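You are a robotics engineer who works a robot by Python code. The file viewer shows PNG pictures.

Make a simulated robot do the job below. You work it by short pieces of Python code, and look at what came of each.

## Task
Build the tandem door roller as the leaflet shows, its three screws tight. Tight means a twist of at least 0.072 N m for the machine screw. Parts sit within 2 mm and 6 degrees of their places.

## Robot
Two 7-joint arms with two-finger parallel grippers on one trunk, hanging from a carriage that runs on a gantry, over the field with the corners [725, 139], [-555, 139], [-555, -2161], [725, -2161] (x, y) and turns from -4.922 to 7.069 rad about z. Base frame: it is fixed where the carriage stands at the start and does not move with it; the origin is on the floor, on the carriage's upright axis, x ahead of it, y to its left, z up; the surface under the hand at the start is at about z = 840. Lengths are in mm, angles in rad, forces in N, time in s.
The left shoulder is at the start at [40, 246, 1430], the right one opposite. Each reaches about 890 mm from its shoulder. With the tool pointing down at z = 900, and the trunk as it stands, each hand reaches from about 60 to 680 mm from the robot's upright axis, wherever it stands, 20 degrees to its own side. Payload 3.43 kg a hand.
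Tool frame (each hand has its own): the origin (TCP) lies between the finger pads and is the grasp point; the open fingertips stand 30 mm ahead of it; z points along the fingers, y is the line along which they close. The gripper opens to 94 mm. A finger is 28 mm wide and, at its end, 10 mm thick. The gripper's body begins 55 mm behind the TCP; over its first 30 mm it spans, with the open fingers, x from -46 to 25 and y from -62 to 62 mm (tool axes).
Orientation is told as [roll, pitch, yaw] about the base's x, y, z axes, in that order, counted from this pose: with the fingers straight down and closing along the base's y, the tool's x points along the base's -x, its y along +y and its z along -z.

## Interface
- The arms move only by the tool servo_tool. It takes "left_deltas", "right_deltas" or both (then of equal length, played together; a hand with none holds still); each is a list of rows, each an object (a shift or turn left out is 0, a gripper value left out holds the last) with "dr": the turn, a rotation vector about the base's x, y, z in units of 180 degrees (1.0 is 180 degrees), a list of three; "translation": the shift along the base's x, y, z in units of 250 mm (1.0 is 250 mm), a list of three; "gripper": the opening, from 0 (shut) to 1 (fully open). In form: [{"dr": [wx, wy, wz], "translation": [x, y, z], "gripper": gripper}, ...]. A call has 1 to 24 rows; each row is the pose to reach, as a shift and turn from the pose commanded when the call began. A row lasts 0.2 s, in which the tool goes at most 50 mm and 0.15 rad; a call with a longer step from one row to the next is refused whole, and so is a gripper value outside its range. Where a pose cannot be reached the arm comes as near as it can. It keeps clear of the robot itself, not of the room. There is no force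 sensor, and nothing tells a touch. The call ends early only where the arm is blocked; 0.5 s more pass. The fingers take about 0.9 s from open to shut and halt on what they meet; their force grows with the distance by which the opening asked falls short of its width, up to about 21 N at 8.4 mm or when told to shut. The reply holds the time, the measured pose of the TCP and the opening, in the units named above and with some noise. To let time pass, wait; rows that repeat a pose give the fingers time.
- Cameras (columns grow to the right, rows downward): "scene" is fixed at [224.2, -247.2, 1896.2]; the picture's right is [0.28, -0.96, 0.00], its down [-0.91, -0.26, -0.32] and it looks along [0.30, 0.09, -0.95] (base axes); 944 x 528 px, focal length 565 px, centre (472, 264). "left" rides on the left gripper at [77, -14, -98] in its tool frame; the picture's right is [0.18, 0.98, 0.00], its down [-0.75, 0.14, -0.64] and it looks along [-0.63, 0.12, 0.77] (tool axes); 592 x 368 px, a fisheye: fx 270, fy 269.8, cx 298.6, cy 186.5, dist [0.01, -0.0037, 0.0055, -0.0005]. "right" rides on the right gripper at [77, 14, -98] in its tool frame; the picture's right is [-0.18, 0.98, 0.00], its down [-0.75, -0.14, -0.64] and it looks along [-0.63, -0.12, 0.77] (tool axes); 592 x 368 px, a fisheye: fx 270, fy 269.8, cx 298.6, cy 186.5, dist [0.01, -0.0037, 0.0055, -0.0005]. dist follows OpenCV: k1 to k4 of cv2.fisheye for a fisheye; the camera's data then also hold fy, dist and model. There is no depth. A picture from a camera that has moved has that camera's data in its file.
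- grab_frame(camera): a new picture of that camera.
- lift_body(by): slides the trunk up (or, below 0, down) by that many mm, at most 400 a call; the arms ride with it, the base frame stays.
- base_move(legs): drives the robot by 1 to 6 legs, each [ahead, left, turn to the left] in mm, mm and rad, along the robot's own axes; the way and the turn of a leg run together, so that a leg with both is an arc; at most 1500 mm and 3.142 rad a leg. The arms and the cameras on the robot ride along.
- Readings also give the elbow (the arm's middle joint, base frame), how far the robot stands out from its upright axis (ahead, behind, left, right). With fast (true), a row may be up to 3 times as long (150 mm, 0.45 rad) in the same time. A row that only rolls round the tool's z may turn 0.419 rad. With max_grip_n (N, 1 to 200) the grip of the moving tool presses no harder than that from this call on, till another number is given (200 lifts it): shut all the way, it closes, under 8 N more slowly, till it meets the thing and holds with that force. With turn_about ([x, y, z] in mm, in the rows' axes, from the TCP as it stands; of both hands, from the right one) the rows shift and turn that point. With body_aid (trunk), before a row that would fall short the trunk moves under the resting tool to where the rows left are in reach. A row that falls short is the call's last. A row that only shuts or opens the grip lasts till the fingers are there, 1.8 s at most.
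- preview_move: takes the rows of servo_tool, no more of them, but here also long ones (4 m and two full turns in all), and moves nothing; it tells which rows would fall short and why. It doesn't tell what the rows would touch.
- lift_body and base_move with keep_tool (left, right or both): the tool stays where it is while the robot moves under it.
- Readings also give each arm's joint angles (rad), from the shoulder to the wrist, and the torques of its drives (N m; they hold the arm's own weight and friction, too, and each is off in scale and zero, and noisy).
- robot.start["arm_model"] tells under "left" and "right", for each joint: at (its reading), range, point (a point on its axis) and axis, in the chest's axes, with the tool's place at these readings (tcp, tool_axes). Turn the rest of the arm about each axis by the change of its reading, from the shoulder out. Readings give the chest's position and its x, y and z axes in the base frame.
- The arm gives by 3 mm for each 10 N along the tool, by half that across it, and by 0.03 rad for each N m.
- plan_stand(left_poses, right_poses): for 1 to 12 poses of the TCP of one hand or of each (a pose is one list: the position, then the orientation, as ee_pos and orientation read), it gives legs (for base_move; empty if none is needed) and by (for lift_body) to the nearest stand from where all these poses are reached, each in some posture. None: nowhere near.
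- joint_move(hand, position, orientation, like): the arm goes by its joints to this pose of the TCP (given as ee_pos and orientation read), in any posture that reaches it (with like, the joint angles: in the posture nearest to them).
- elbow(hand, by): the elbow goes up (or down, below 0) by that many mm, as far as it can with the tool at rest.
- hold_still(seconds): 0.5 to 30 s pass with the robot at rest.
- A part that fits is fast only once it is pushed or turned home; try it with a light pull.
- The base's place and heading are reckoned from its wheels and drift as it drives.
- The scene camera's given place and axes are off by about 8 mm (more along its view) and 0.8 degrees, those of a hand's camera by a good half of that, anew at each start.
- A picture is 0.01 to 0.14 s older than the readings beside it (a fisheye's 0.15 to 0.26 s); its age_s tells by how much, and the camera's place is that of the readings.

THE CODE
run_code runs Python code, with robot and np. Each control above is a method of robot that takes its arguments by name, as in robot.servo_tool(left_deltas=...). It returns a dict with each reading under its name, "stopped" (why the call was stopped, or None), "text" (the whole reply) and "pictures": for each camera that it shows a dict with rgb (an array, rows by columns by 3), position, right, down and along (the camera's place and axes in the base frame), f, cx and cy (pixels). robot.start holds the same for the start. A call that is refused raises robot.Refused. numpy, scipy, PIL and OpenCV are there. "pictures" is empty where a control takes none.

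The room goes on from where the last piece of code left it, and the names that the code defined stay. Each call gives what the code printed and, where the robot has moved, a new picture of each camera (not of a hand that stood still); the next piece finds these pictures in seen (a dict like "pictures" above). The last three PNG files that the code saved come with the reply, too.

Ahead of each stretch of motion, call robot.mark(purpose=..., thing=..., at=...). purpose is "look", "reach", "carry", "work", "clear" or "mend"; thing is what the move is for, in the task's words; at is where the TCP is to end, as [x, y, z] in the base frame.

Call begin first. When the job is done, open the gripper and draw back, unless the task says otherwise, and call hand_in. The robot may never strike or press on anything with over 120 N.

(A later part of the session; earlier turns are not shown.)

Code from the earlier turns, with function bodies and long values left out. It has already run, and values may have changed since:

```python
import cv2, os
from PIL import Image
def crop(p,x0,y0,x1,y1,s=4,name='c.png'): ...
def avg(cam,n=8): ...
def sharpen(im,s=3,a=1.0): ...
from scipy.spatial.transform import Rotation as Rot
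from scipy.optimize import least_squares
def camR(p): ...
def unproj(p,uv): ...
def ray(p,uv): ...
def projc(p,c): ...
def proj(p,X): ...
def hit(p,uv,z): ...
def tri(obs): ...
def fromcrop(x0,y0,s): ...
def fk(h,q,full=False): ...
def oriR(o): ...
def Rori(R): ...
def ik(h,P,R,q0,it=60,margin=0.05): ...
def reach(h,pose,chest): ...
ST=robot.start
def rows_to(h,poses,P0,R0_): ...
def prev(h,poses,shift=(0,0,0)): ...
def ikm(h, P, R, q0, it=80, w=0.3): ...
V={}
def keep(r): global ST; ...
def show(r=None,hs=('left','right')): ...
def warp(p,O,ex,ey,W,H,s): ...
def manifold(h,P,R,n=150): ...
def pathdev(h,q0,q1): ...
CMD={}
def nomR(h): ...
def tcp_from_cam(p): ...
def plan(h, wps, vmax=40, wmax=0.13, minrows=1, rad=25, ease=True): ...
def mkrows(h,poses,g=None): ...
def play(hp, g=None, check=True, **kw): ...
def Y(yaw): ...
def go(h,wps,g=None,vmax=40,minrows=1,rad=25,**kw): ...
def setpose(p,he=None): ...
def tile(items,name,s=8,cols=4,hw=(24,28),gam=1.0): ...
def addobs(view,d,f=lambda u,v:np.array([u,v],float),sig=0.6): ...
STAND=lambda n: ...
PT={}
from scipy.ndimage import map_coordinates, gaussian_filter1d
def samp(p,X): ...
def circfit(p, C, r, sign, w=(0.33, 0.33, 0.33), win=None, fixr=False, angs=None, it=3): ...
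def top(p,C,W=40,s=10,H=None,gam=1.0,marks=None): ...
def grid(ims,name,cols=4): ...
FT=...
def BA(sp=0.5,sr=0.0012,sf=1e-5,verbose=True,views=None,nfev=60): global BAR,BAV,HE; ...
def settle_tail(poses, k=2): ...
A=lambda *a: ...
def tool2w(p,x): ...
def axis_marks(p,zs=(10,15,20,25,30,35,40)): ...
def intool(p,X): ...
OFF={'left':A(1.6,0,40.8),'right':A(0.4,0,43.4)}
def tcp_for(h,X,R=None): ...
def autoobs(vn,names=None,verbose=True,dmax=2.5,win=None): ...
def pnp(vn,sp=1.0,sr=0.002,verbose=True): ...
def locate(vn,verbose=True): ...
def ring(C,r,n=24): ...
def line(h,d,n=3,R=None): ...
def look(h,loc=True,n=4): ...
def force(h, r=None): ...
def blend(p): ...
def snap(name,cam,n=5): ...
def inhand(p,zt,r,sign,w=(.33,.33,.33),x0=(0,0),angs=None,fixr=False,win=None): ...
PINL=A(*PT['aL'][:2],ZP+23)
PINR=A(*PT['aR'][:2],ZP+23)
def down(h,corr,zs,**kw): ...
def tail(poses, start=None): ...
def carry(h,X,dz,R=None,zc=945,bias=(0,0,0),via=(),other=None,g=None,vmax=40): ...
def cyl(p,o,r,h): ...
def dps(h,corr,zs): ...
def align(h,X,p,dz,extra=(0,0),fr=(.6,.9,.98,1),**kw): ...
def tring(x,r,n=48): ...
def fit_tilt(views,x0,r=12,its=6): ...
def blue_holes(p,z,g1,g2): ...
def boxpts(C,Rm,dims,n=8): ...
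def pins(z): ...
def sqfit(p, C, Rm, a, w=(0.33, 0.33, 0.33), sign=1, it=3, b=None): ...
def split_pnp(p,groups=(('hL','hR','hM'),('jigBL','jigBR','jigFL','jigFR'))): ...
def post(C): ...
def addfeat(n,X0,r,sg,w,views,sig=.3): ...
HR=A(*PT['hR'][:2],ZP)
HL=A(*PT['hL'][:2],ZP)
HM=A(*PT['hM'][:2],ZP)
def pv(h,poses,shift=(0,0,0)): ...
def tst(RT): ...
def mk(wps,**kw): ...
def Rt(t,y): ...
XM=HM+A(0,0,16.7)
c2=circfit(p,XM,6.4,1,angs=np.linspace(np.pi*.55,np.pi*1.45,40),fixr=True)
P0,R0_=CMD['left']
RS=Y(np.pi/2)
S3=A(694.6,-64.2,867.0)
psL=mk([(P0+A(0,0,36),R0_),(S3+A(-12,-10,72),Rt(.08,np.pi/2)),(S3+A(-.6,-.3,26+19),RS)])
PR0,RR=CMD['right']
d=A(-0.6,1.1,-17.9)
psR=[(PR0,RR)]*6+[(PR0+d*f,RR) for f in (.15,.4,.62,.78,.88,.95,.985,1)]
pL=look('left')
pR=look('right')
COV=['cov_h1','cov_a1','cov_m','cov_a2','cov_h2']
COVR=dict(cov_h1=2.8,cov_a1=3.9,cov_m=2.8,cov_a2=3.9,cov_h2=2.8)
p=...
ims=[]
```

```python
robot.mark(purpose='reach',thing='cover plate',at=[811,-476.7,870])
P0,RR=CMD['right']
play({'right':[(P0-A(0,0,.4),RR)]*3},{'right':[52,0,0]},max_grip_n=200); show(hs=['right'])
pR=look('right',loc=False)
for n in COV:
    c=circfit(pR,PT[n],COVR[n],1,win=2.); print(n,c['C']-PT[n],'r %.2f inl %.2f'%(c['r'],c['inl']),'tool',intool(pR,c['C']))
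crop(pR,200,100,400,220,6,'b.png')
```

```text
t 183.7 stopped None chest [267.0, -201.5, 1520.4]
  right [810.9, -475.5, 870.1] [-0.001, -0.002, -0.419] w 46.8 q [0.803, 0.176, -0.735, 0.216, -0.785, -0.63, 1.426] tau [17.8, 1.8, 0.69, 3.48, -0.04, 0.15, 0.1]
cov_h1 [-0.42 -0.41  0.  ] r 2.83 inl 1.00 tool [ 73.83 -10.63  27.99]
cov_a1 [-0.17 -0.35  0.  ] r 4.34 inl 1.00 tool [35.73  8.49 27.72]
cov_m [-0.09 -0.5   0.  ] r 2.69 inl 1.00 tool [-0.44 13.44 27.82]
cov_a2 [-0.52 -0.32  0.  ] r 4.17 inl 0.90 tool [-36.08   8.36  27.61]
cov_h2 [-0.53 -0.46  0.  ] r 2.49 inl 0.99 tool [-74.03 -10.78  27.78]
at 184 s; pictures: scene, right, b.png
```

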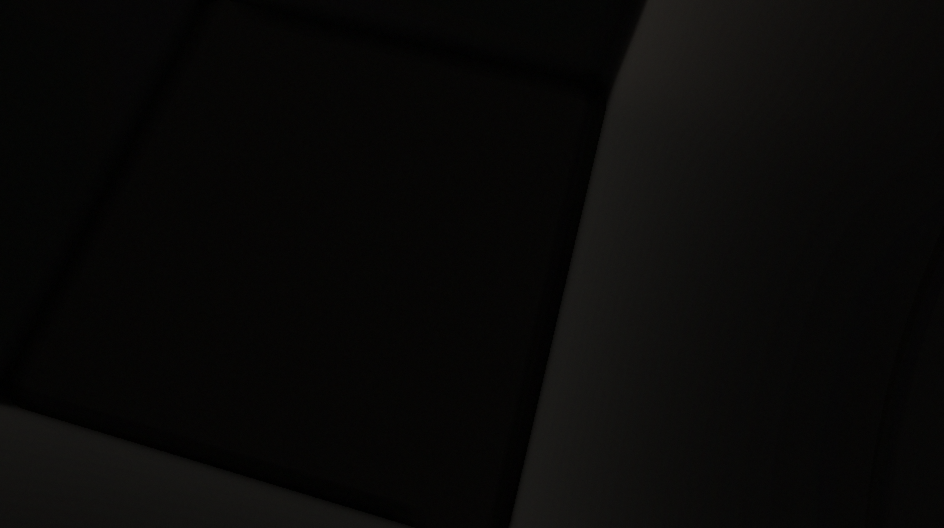

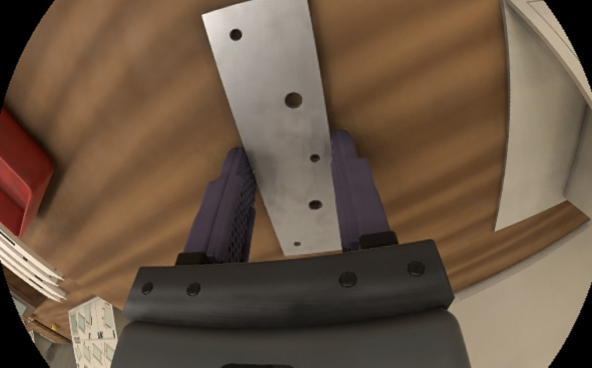

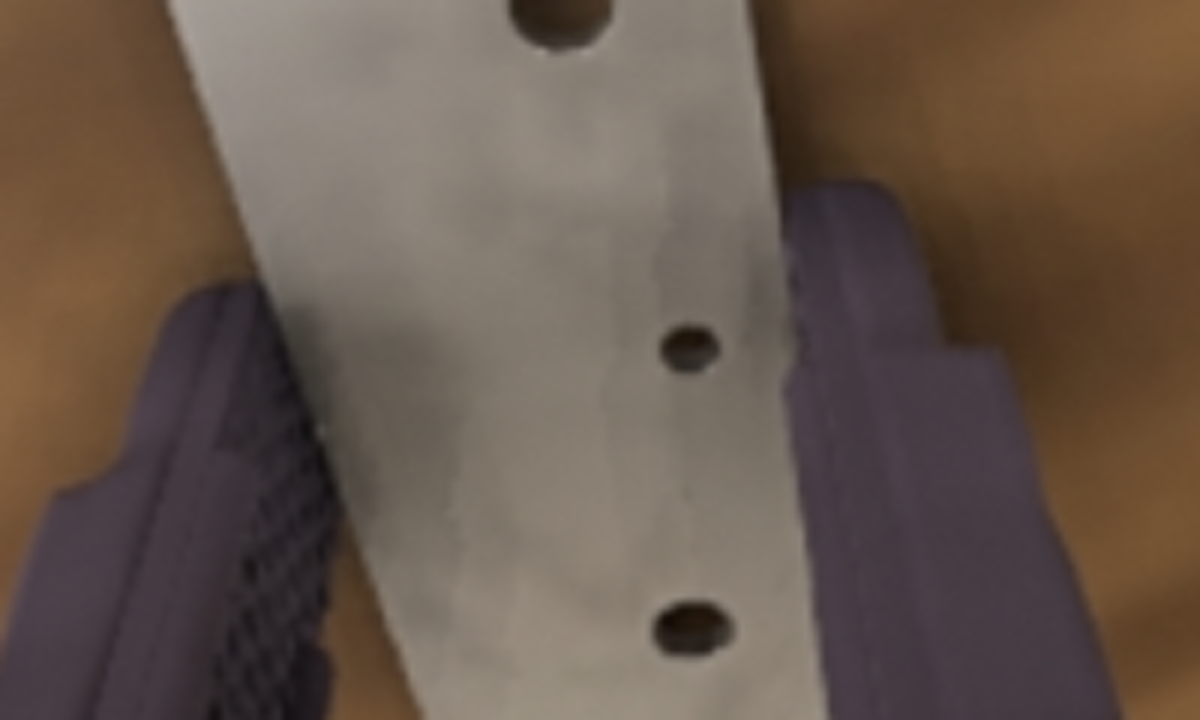

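```python
for n in COV: FT.pop(n,None)
CM=np.array([[74.15,-10.1,0],[36.1,9,0],[0,14,0],[-36.1,9,0],[-74.15,-10.1,0]])
CR=[2.8,4.3,2.75,4.25,2.6]
def covfit(p,x0,its=3,verbose=True,use=range(5),sg=1):
    # pose of cover top in tool frame: t(3), rotvec(3)
    x=np.array(x0,float)
    for k in range(its):
        obs=[]
        for i in use:
            Xw=tool2w(p,Rot.from_rotvec(x[3:]).apply(CM[i])+x[:3]); c=circfit(p,Xw,CR[i],sg,win=2. if k==0 else 1.)
            if c and c['inl']>.6: obs.append((i,proj(p,c['C'])))
        f=lambda y:np.concatenate([proj(p,tool2w(p,Rot.from_rotvec(y[3:]).apply(CM[i])+y[:3]))-uv for i,uv in obs]+[(y[3:5]-x0[3:5])*8,[(y[2]-x0[2])*.1]])
        s=least_squares(f,x); x=s.x
    if verbose: print('cover in tool',x[:3],'rot mrad',x[3:]*1000,'n',len(obs),'rms %.2f'%np.sqrt((s.fun**2).mean()))
    return x
xc0=covfit(pR,np.array([-.2,-.5,27.9,0,0,0]))
robot.mark(purpose='carry',thing='cover plate',at=[544,-211,920])
P0,RR=CMD['right']
play({'right':[(P0+A(-.3*z,0,z)*A(z>5,1,1),RR) for z in (2,6,14,22,25,25.5)]}); show(hs=['right'])
pR=look('right',loc=False); xc=covfit(pR,xc0)
```

```text
cover in tool [-0.3  -0.57 27.77] rot mrad [-2.13  4.69  2.1 ] n 5 rms 0.05
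t 185.2 stopped None chest [265.8, -201.5, 1521.1]
  right [801.8, -476.7, 895.9] [-0.001, -0.003, -0.42] w 46.8 q [0.693, 0.314, -0.707, 0.595, -0.951, -0.754, 1.641] tau [20.67, 1.98, 3.55, 4.82, -0.08, 0.09, -0.01]
cover in tool [-0.32 -0.59 27.85] rot mrad [-5.35  3.08  1.45] n 5 rms 0.08
at 185 s; pictures: scene, right
```

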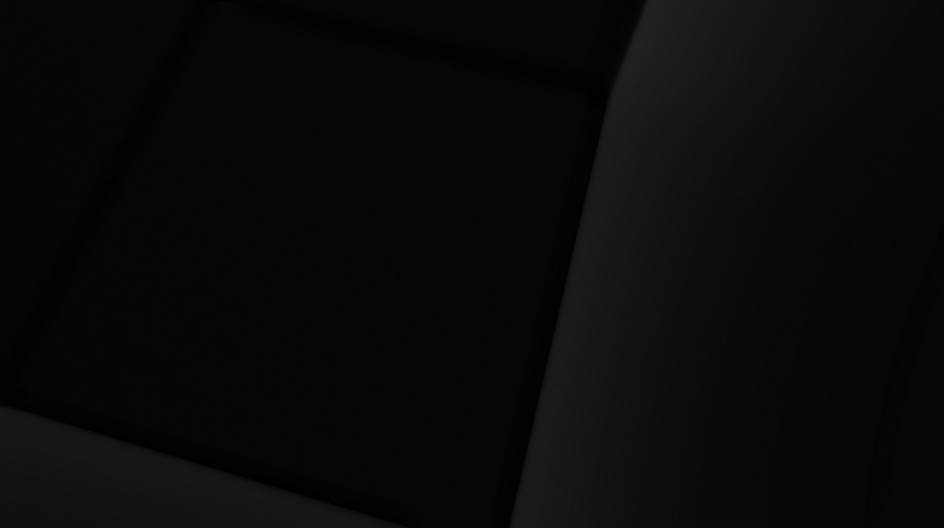

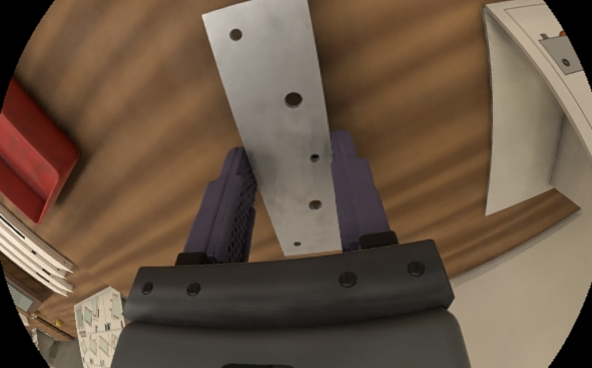

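```python
OFF['right']=xc[:3].copy()
PINM=(PINL+PINR)/2; print(PINL,PINR)
ang=np.arctan2(*(PINL-PINR)[[1,0]]); print(ang)
XC=A(PINM[0]+9,PINM[1],892.2)   # cover top centre when seated
RCV=Y(ang+xc[5])
T=tcp_for('right',XC+A(0,0,10),RCV)+A(-.8,.4,0)
ps=tail(plan('right',[(A(765,-472,940),Y(-.3)),(A(670,-400,952),Y(.35)),(A(T[0]+6,T[1]-10,950),RCV),(T,RCV)],rad=40,vmax=35)); print(len(ps))
P0,RS=CMD['left']; d=A(694.4,-65.1,892.8)-pL['tcp'][0]; print(d)
psL=[(P0+d*f,RS) for f in (.2,.5,.78,.93,.99,1)]
play({'right':ps,'left':psL},{'left':[21,20,19,18,17,17]}); show()
pR=look('right'); xc=covfit(pR,xc)
def coverr(p,xc):
    W=tool2w(p,Rot.from_rotvec(xc[3:]).apply(CM)+xc[:3])
    tg=np.array([HR,PINR,HM,PINL,HL]); tg[:,2]=892.2
    print(np.round(W-tg,2)); print('cmd-vis',CMD['right'][0]-p['tcp'][0]); return W-tg
E=coverr(pR,xc)
pL=look('left',loc=False)
tile([(pL,proj(pL,S3),proj(pL,np.r_[ring(tool2w(pL,[0,0,25.8]),4.1,24),ring(tool2w(pL,[0,0,53.8]),2.5,12)]))],'a.png',s=8,cols=1,hw=(40,40),gam=.8)
```

```text
[ 535.47 -175.01  895.2 ] [ 535.44 -247.2   895.2 ]
1.570420169560158
22
[ -1.06   0.65 -19.64]
t 190.1 stopped None chest [265.8, -200.8, 1519.4]
  left [693.3, -63.3, 892.7] [-0.002, 0.002, 1.57] w 17.0 q [0.168, 0.115, -0.354, 1.243, -0.675, -1.302, 2.56] tau [10.76, -0.87, 1.14, 7.41, 0.26, -0.23, 0.09]
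  right [543.3, -211.7, 931.3] [-0.002, -0.002, 1.569] w 46.8 q [0.644, 0.248, -1.501, 1.506, -1.248, -0.871, 1.079] tau [12.96, -4.36, 5.9, 6.01, -0.12, 0.1, 0.13]
R43 n 5 ['b2a', 'b2b', 'b3a', 'b3b', 'b3c'] rms 0.05 tcp [ 543.67 -211.84  931.02] ori(mrad) [  -2.27   -2.98 1568.76] d [-0.44  0.24  0.71]
cover in tool [-0.41 -0.49 28.02] rot mrad [-4.35  1.83  1.7 ] n 5 rms 0.11
[[-0.32 -0.25 10.69]
 [-0.36 -0.22 10.78]
 [-0.22 -0.2  10.83]
 [-0.12 -0.2  10.86]
 [ 0.04 -0.28 10.86]]
cmd-vis [-0.6   0.82 -0.96]
at 190 s; pictures: scene, right, left, a.png
```

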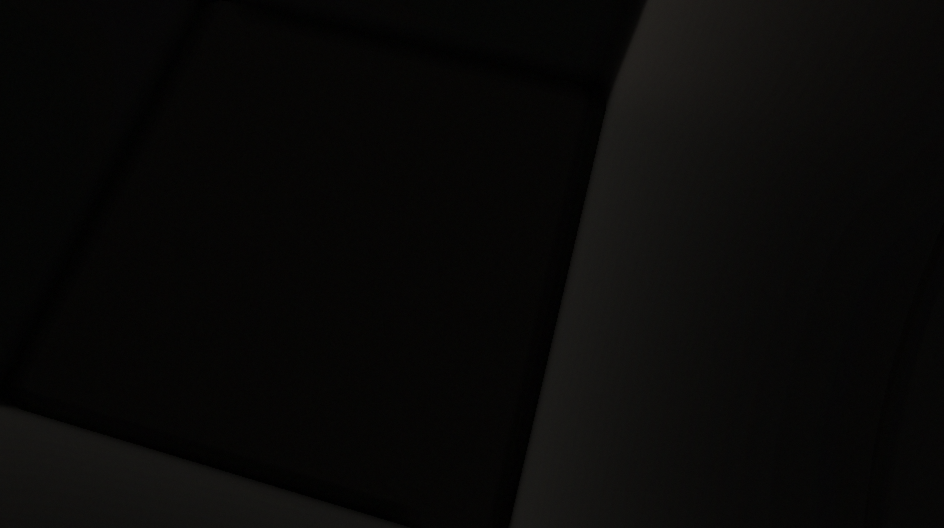

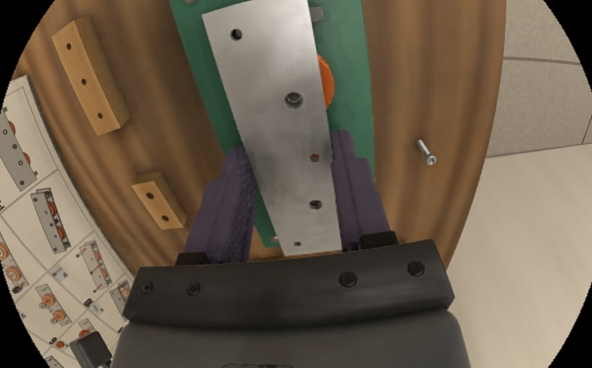

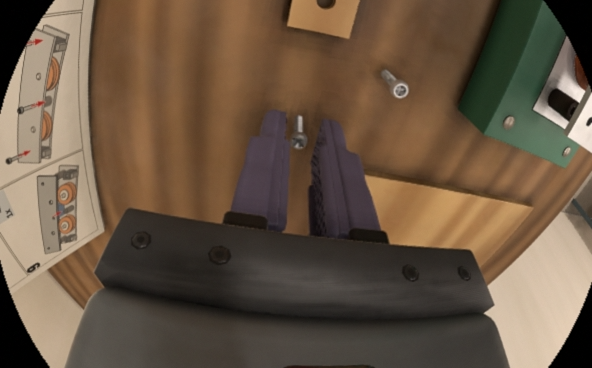

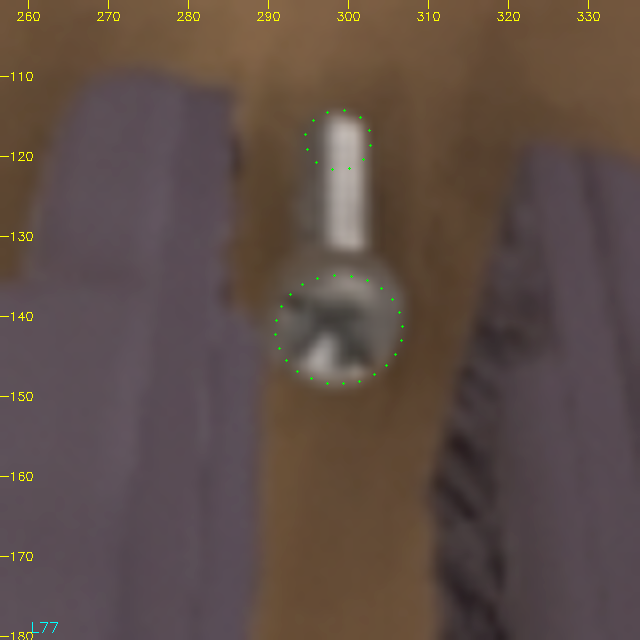

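```python
robot.mark(purpose='carry',thing='cover plate',at=tcp_for('right',XC).tolist())
P0,R_=CMD['right']; R_=Rot.from_rotvec([0,0,0.0015]).as_matrix()@R_
play({'right':[(P0+A(.1,0,-z),R_) for z in (2,3.3,3.7,3.8)]}); show(hs=['right'])
pR=look('right'); xc=covfit(pR,xc,use=[0,2,4]); E=coverr(pR,xc)
p=pR
tile([(p,proj(p,X),proj(p,ring(X,4,16))) for X in (PINR,PINL)]+[(p,proj(p,X)) for X in (PINR,PINL)],'a.png',s=12,cols=2,hw=(18,18),gam=.8)
```

```text
t 190.9 stopped None chest [265.8, -200.8, 1519.4]
  right [542.9, -210.9, 925.9] [-0.002, -0.002, 1.569] w 46.8 q [0.641, 0.246, -1.504, 1.496, -1.23, -0.869, 1.061] tau [13.11, -4.81, 5.49, 5.83, 0.08, 0.1, 0.04]
R44 n 4 ['b2a', 'b2b', 'b3a', 'b3c'] rms 0.04 tcp [ 543.71 -211.72  927.71] ori(mrad) [  -2.76   -2.47 1568.21] d [-0.16 -0.71  1.7 ]
cover in tool [-0.37 -0.45 27.89] rot mrad [-16.24   0.53   1.41] n 3 rms 0.04
[[-0.32 -0.2   7.35]
 [-0.35 -0.16  7.68]
 [-0.2  -0.14  7.82]
 [-0.09 -0.14  7.82]
 [ 0.07 -0.22  7.63]]
cmd-vis [-0.54  0.7  -1.46]
at 191 s; pictures: scene, right, a.png
```

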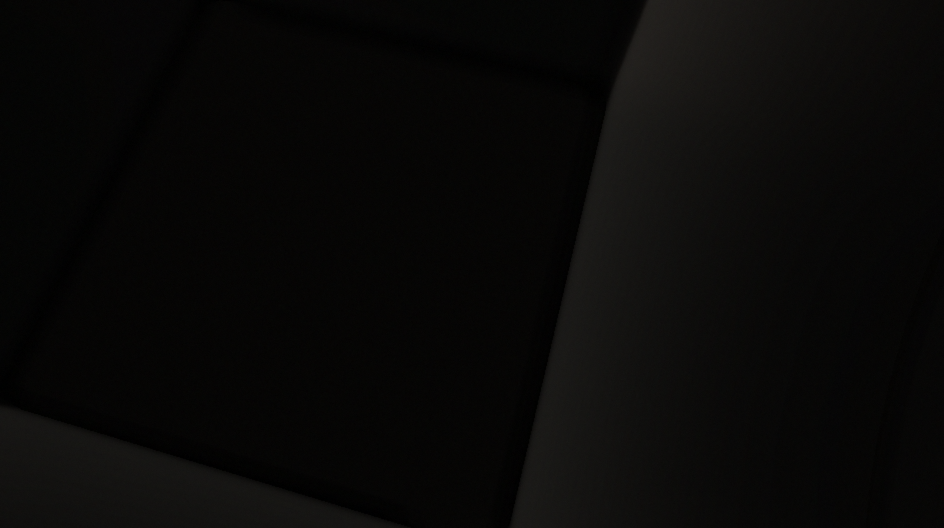

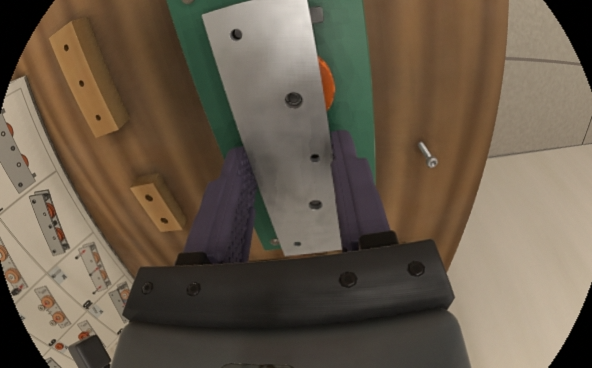

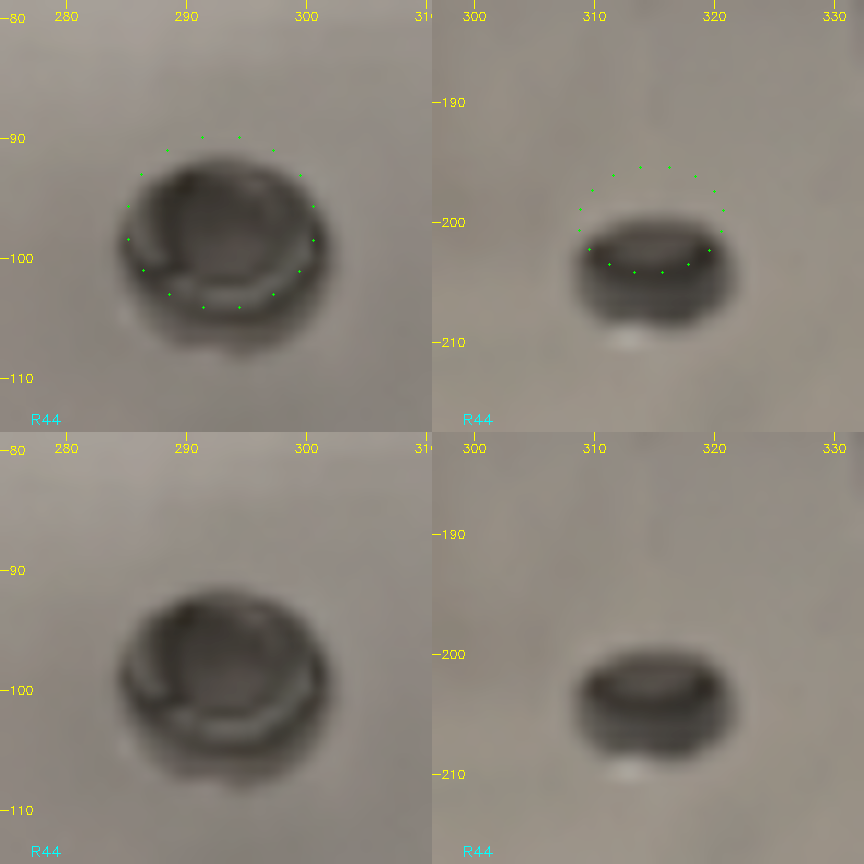

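```python
down('right',(0.2,0.1),[1.5,3,4.6,6.2,7.2,7.7,7.8]); show(hs=['right'])
pR=look('right'); xc=covfit(pR,xc,use=[0,2,4]); E=coverr(pR,xc)
p=pR
tile([(p,proj(p,X),proj(p,ring(X,4,16))) for X in (PINR,PINL)]+[(p,proj(p,X)) for X in (PINR,PINL)],'a.png',s=12,cols=2,hw=(18,18),gam=.8)
```

```text
t 192.6 stopped None chest [265.8, -201.1, 1519.5]
  right [543.6, -211.2, 921.4] [0.0, -0.002, 1.569] w 46.8 q [0.639, 0.244, -1.51, 1.477, -1.206, -0.864, 1.037] tau [11.57, -3.55, 4.04, 2.87, 0.48, -0.06, 0.06]
R45 n 6 ['b2a', 'b2b', 'b3a', 'b3b', 'b3c', 'scr1'] rms 0.12 tcp [ 544.39 -211.84  921.38] ori(mrad) [  -0.96   -2.5  1567.48] d [-0.38 -0.33  0.38]
cover in tool [-0.37 -0.44 27.82] rot mrad [-14.84   0.7    0.98] n 3 rms 0.01
[[ 0.28 -0.31  1.09]
 [ 0.26 -0.27  1.42]
 [ 0.42 -0.25  1.56]
 [ 0.55 -0.25  1.55]
 [ 0.72 -0.34  1.36]]
cmd-vis [-1.02  0.92 -2.93]
at 193 s; pictures: scene, right, a.png
```

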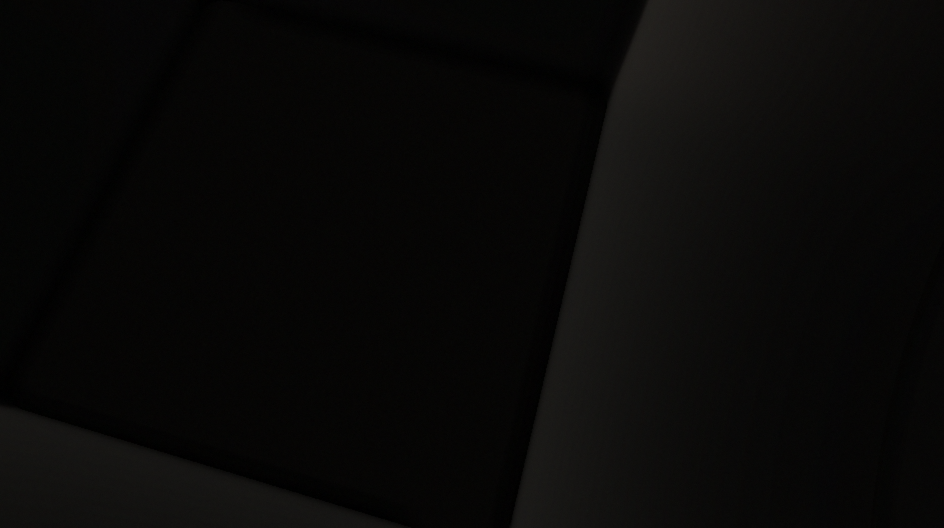

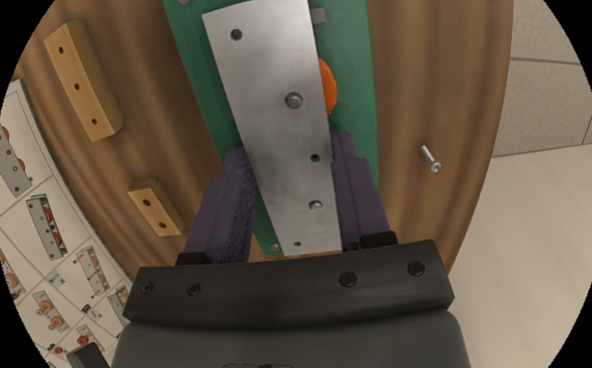

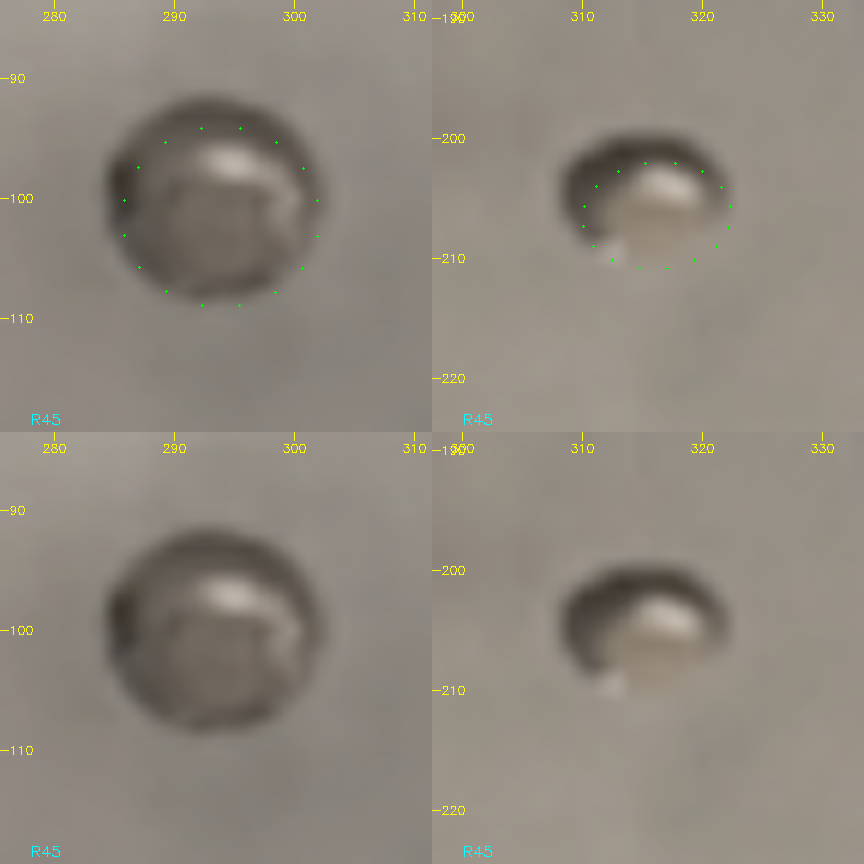

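```python
pL=look('left'); p=pL
M=np.r_[ring(HL+A(0,0,17),6.4,24),ring(HL,6.4,24)]
corner=A(568.5,-122.1,892.2)
M2=np.array([corner+A(-t,0,z) for t in np.linspace(0,30,7) for z in (0,-3)]+[corner+A(0,-t,z) for t in np.linspace(0,60,10) for z in (0,-3)])
tile([(p,(565,100),proj(p,np.r_[M,M2])),(p,(565,100))],'a.png',s=9,cols=2,hw=(36,50),gam=.6)
# spacer height from earlier views
for vn in ['L68','L72','L73','L75','L76']:
    q=V[vn]
    for nm,Hh in (('HL',HL),('HR',HR)):
        u=proj(q,Hh+A(0,0,17))
        if 5<u[0]<587 and 5<u[1]<200: print(vn,nm,u)
```

```text
L78 n 1 ['jigBL'] rms 0.04 tcp [693.67 -64.73 892.06] ori(mrad) [  -2.27    1.98 1570.53] d [ 0.28 -1.24 -0.57]
L68 HL [300.42 136.85]
L68 HR [48.28 50.31]
L72 HR [275.98  15.22]
L73 HR [277.87   7.08]
L75 HR [277.84   5.96]
L76 HL [549.88  95.87]
at 193 s; pictures: a.png
```

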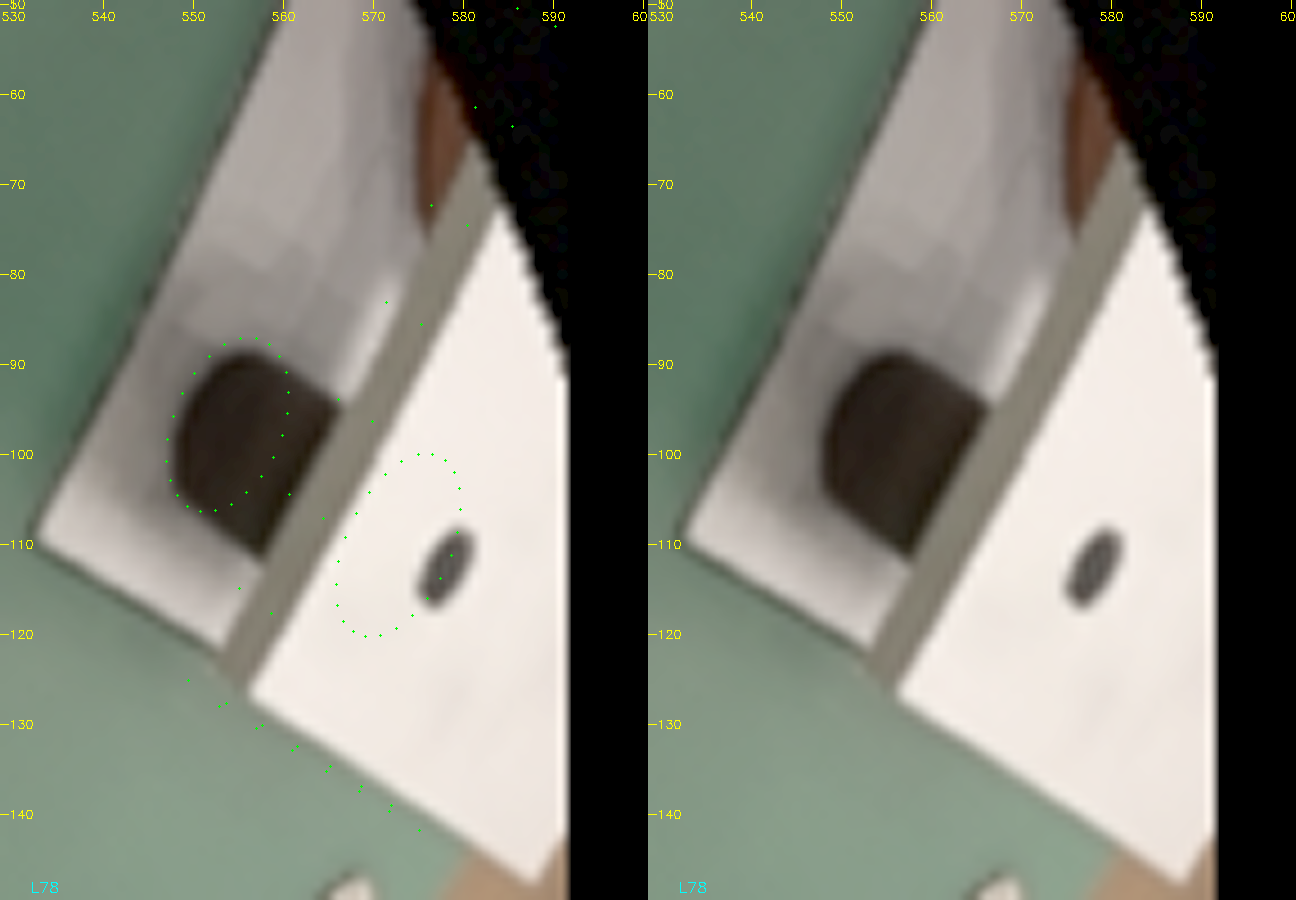

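```python
for vn in V:
    q=V[vn]
    if vn[0]=='L' and vn[1:].isdigit() and 60<=int(vn[1:])<=76:
        u=proj(q,HR+A(0,0,17)); 
ims=[]
for vn,Hh in (('L68',HR),('L72',HR),('L62',HR),('L76',HL),('L68',HL)):
    q=V[vn]
    ims.append((q,proj(q,Hh+A(0,0,9)),proj(q,np.r_[ring(Hh,6.4,24),ring(Hh+A(0,0,17),6.4,24),ring(Hh+A(0,0,17),3,12)])))
tile(ims,'a.png',s=9,cols=3,hw=(26,26),gam=.6)
for Hh,vs in ((HR,['L68','L72','L62','L66']),(HL,['L76','L68'])):
    obs=[]
    for vn in vs:
        c=circfit(V[vn],Hh+A(0,0,17.5),3.0,1); 
        if c: print(vn,c['C']-Hh,c['r'],c['inl']); obs.append((V[vn],proj(V[vn],c['C'])))
    print(tri(obs))
```

```text
L68 [-0.04  0.42 17.5 ] 2.5165582158765467 0.8194444444444444
L72 [-0.05 -0.18 17.5 ] 3.3808560765573485 0.9583333333333334
L62 [-0.1   0.39 17.5 ] 2.6036254958565728 0.8472222222222222
L66 [-0.21  0.45 17.5 ] 2.6035319916609687 0.8055555555555556
(array([ 554.53, -285.61,  889.04]), [array([-0.1, -0.2]), array([-0.3,  0.2]), array([-0. , -0.1]), array([-0.1,  0.1])])
L76 [-0.93  0.35 17.5 ] 3.129674536208427 0.8472222222222222
L68 [-0.5  -0.59 17.5 ] 2.8858346789702845 0.6527777777777778
(array([ 553.97, -137.08,  889.82]), [array([ 0.2, -0.7]), array([0.9, 0.3])])
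at 193 s; pictures: a.png
```

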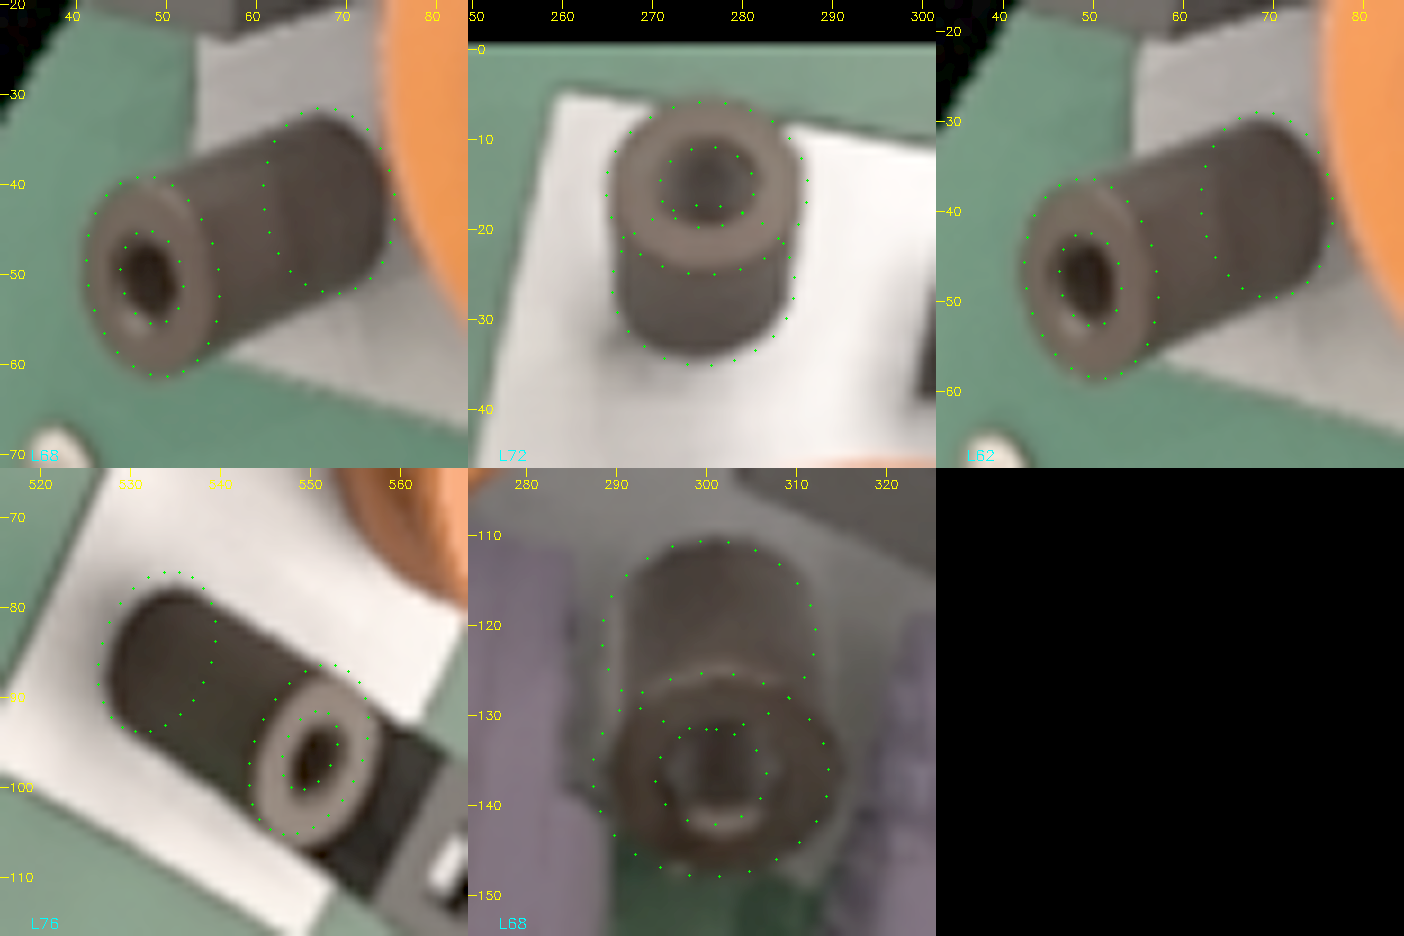

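```python
robot.mark(purpose='work',thing='cover plate',at=tcp_for('right',XC).tolist())
down('right',(-0.2,0.1),[1.2,2.4,3,3,3]); show(hs=['right'])
pR=look('right'); xc=covfit(pR,xc,use=[0,2,4]); E=coverr(pR,xc)
pL=look('left'); p=pL
tile([(V['L78'],(565,100),proj(V['L78'],np.r_[M,M2])),(p,(565,100),proj(V['L78'],np.r_[M,M2]))],'a.png',s=9,cols=2,hw=(36,50),gam=.6)
```

```text
t 193.7 stopped None chest [265.8, -201.3, 1519.5]
  right [543.7, -211.1, 921.4] [0.0, -0.002, 1.569] w 46.8 q [0.637, 0.243, -1.51, 1.475, -1.208, -0.864, 1.038] tau [10.51, -2.65, 2.97, 1.88, 0.96, -0.16, 0.04]
R46 n 6 ['b2a', 'b2b', 'b3a', 'b3b', 'b3c', 'scr1'] rms 0.11 tcp [ 544.39 -211.8   921.4 ] ori(mrad) [  -0.86   -1.96 1567.66] d [ 0.18 -0.1   0.77]
cover in tool [-0.36 -0.46 27.79] rot mrad [-13.68  -0.61   1.22] n 3 rms 0.01
[[ 0.28 -0.3   1.09]
 [ 0.27 -0.25  1.44]
 [ 0.43 -0.23  1.59]
 [ 0.56 -0.23  1.62]
 [ 0.73 -0.32  1.48]]
cmd-vis [-1.22  0.98 -5.95]
L79 n 0 [] rms nan tcp [692.79 -63.85 892.58] ori(mrad) [  -2.    2. 1570.] d [0. 0. 0.]
at 194 s; pictures: scene, a.png
```

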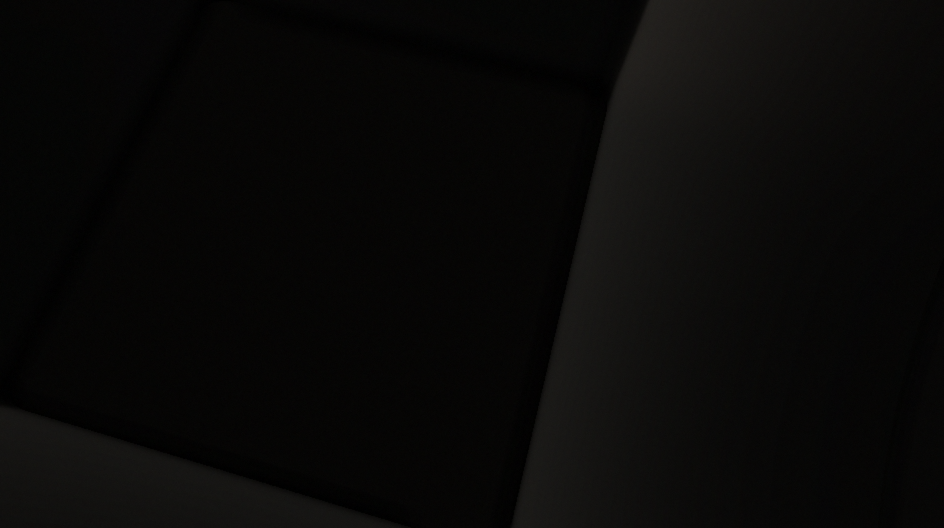

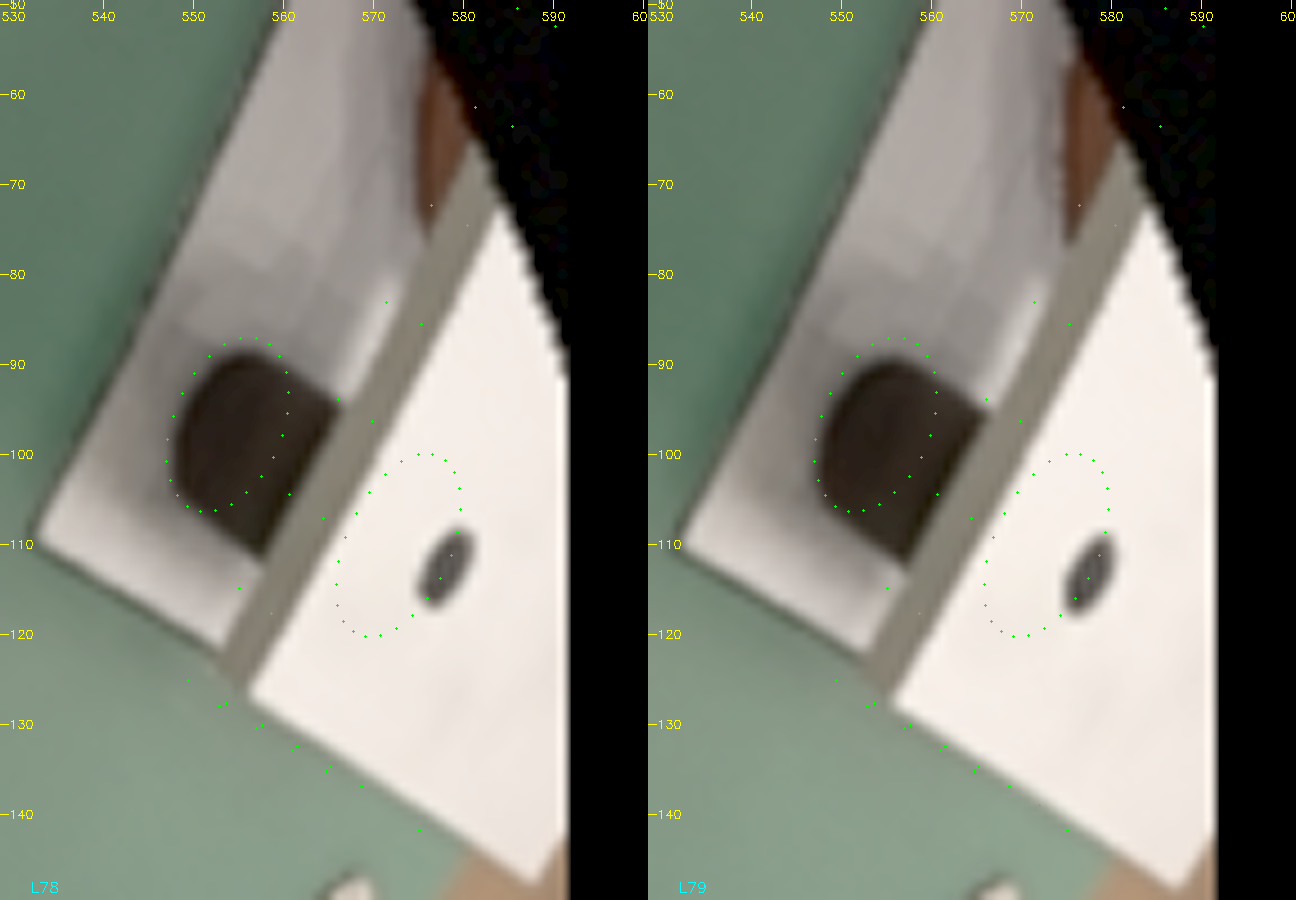

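```python
def prof(p,P0,P1,d,ts):
    # mean colour along segment P0-P1, displaced by ts*d
    L=np.linspace(0,1,25)[:,None]*(P1-P0)+P0
    S=samp(p,L[None]+ts[:,None,None]*np.asarray(d,float)); return S.mean(1)
for vn in ['L78','L77']:
  p=V[vn]
  if vn=='L77': break
  ts=np.arange(866,899,.1)
  for y0,y1 in ((-144,-160),(-124,-129)):
    S=prof(p,A(568.4,y0,0),A(568.4,y1,0),(0,0,1),ts).mean(1); G=np.gradient(gaussian_filter1d(S,2))
    from scipy.signal import find_peaks
    pk=find_peaks(np.abs(G),height=.6)[0]; print(vn,y0,[(round(ts[i],1),round(G[i],1)) for i in pk])
print(V['L78']['position'])
ims=[(V[vn],proj(V[vn],tool2w(V[vn],CM[i]+xc[:3]))) for vn in ('R41','R42') for i in (1,2,3,4)]
tile(ims,'a.png',s=14,cols=4,hw=(11,11),gam=.7)
for i in (1,3):
    q=V['R42']; X=tool2w(q,CM[i]+xc[:3]); print(proj(q,X),proj(q,X-A(0,0,3))-proj(q,X))
```

```text
L78 -144 [(np.float64(871.5), np.float32(-0.9)), (np.float64(872.7), np.float32(7.3)), (np.float64(880.8), np.float32(-0.8)), (np.float64(883.6), np.float32(-1.0)), (np.float64(886.1), np.float32(-0.8)), (np.float64(888.5), np.float32(1.2)), (np.float64(890.3), np.float32(-1.9)), (np.float64(892.3), np.float32(-0.8)), (np.float64(893.7), np.float32(10.8)), (np.float64(895.0), np.float32(-0.9)), (np.float64(895.7), np.float32(-0.8)), (np.float64(897.0), np.float32(-1.4)), (np.float64(898.3), np.float32(-1.4))]
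L78 -124 [(np.float64(871.2), np.float32(-1.2)), (np.float64(872.6), np.float32(8.7)), (np.float64(888.5), np.float32(1.1)), (np.float64(890.0), np.float32(-5.7)), (np.float64(893.7), np.float32(13.0))]
[ 707.35 -135.26  986.13]
[293.19  99.95] [ 0.12 -2.18]
[315.24 204.71] [-0.2  -3.18]
at 194 s; pictures: a.png
```

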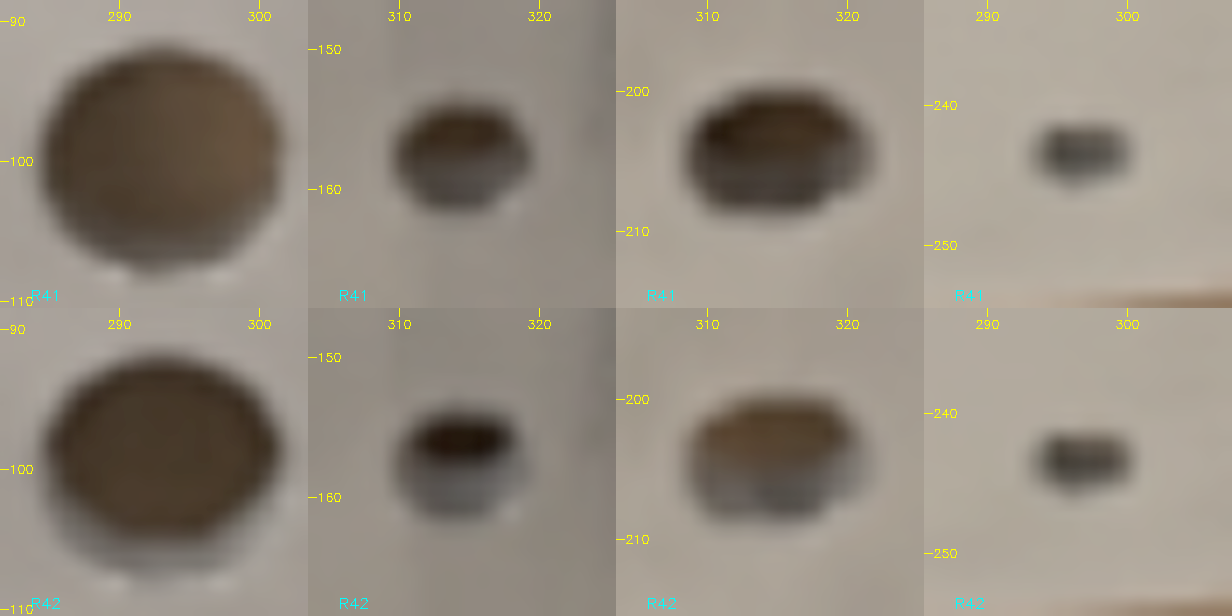

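```python
robot.mark(purpose='clear',thing='cover plate',at=[544,-211,960])
P0,R_=CMD['right']
play({'right':[(P0+A(0,0,z),R_) for z in (2.5,4.2,4.8,5,5)]},{'right':[0,0,57,57,57]}); show()
pR=look('right'); xc2=covfit(pR,xc,use=[0,2,4]); E=coverr(pR,xc2)
pL=look('left',loc=False)
tile([(pL,proj(pL,S3),proj(pL,np.r_[ring(tool2w(pL,[0,0,25.8]),4.25,24),ring(tool2w(pL,[0,0,53.8]),2.5,12)])),(pL,proj(pL,S3))],'a.png',s=10,cols=2,hw=(26,32),gam=.8)
```

```text
t 195.2 stopped None chest [265.8, -200.8, 1519.4]
  left [692.8, -63.6, 893.0] [-0.002, 0.002, 1.57] w 17.0 q [0.168, 0.115, -0.354, 1.243, -0.675, -1.302, 2.56] tau [11.06, -0.46, 1.28, 7.28, 0.31, -0.22, 0.08]
  right [541.8, -211.7, 921.4] [0.0, -0.002, 1.575] w 56.9 q [0.637, 0.246, -1.513, 1.478, -1.204, -0.864, 1.031] tau [12.11, -3.21, 5.14, 4.78, 0.05, 0.18, 0.11]
R47 n 5 ['b2a', 'b2b', 'b3a', 'b3b', 'b3c'] rms 0.06 tcp [ 543.   -212.65  920.83] ori(mrad) [  -0.31   -2.59 1574.5 ] d [ 0.05 -0.49  0.49]
cover in tool [-0.8  -1.34 26.93] rot mrad [-11.52   0.58  -1.21] n 3 rms 0.03
[[ 0.44 -0.6   1.44]
 [ 0.08 -0.72  1.73]
 [-0.1  -0.76  1.86]
 [-0.31 -0.71  1.88]
 [-0.48 -0.62  1.74]]
cmd-vis [ 0.17  1.83 -0.38]
at 195 s; pictures: scene, right, a.png
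```

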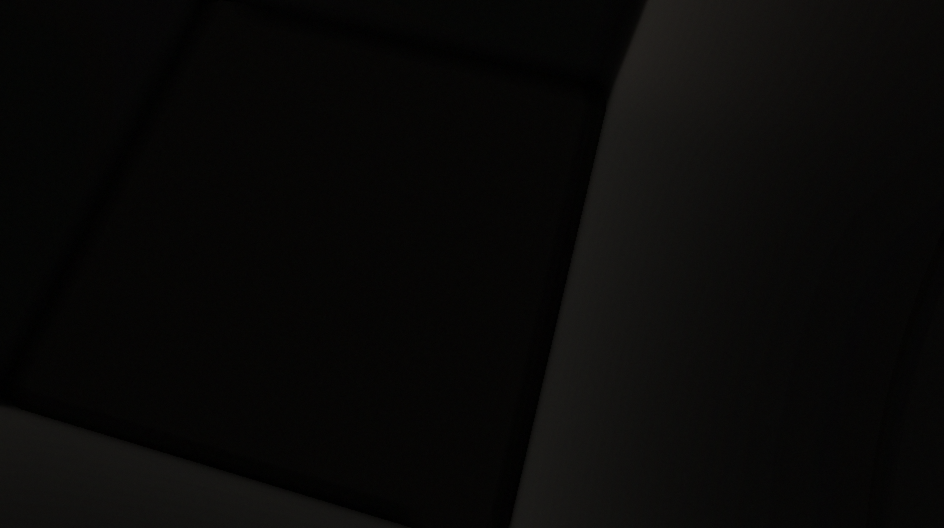

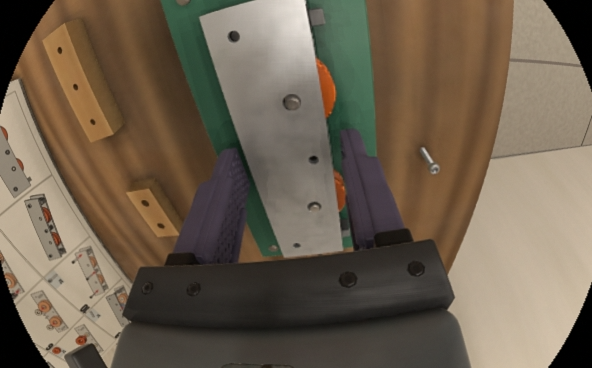

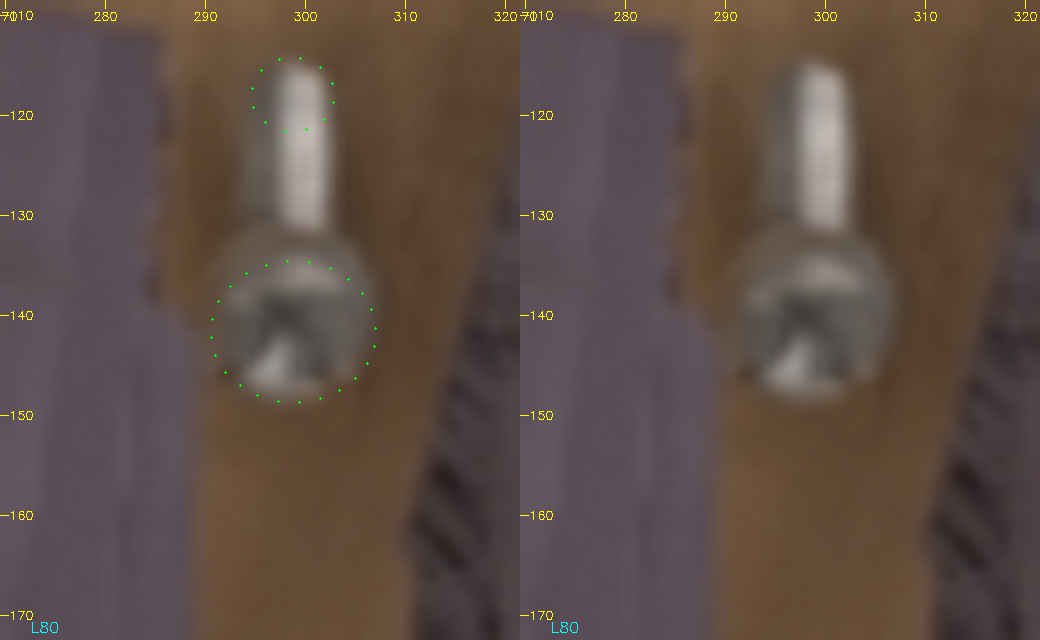

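```python
robot.mark(purpose='reach',thing='screw',at=[693.7,-64.7,893.8])
P0,RS=CMD['left']
play({'left':[(P0+A(0,0,1.3),RS)]*3},{'left':[13,13,13]}); show(hs=['left'])
pL=look('left',loc=False)
def scrtile(p,zt=27,x=0,y=0,name='a.png',extra=()):
    u=proj(p,tool2w(p,[0,0,38]))
    tile([(p,u,proj(p,np.r_[ring(tool2w(p,[x,y,zt]),4.25,24),ring(tool2w(p,[x,y,zt+28.2]),2.5,12)])),(p,u)]+list(extra),name,s=10,cols=2+len(extra),hw=(22,30),gam=.8)
scrtile(pL)
```

```text
t 196.2 stopped None chest [265.8, -200.8, 1519.4]
  left [693.7, -62.8, 894.0] [-0.002, 0.002, 1.57] w 13.0 q [0.166, 0.115, -0.351, 1.246, -0.677, -1.306, 2.56] tau [11.17, -0.16, 1.13, 7.49, 0.28, -0.26, 0.09]
at 196 s; pictures: scene, left, a.png
```

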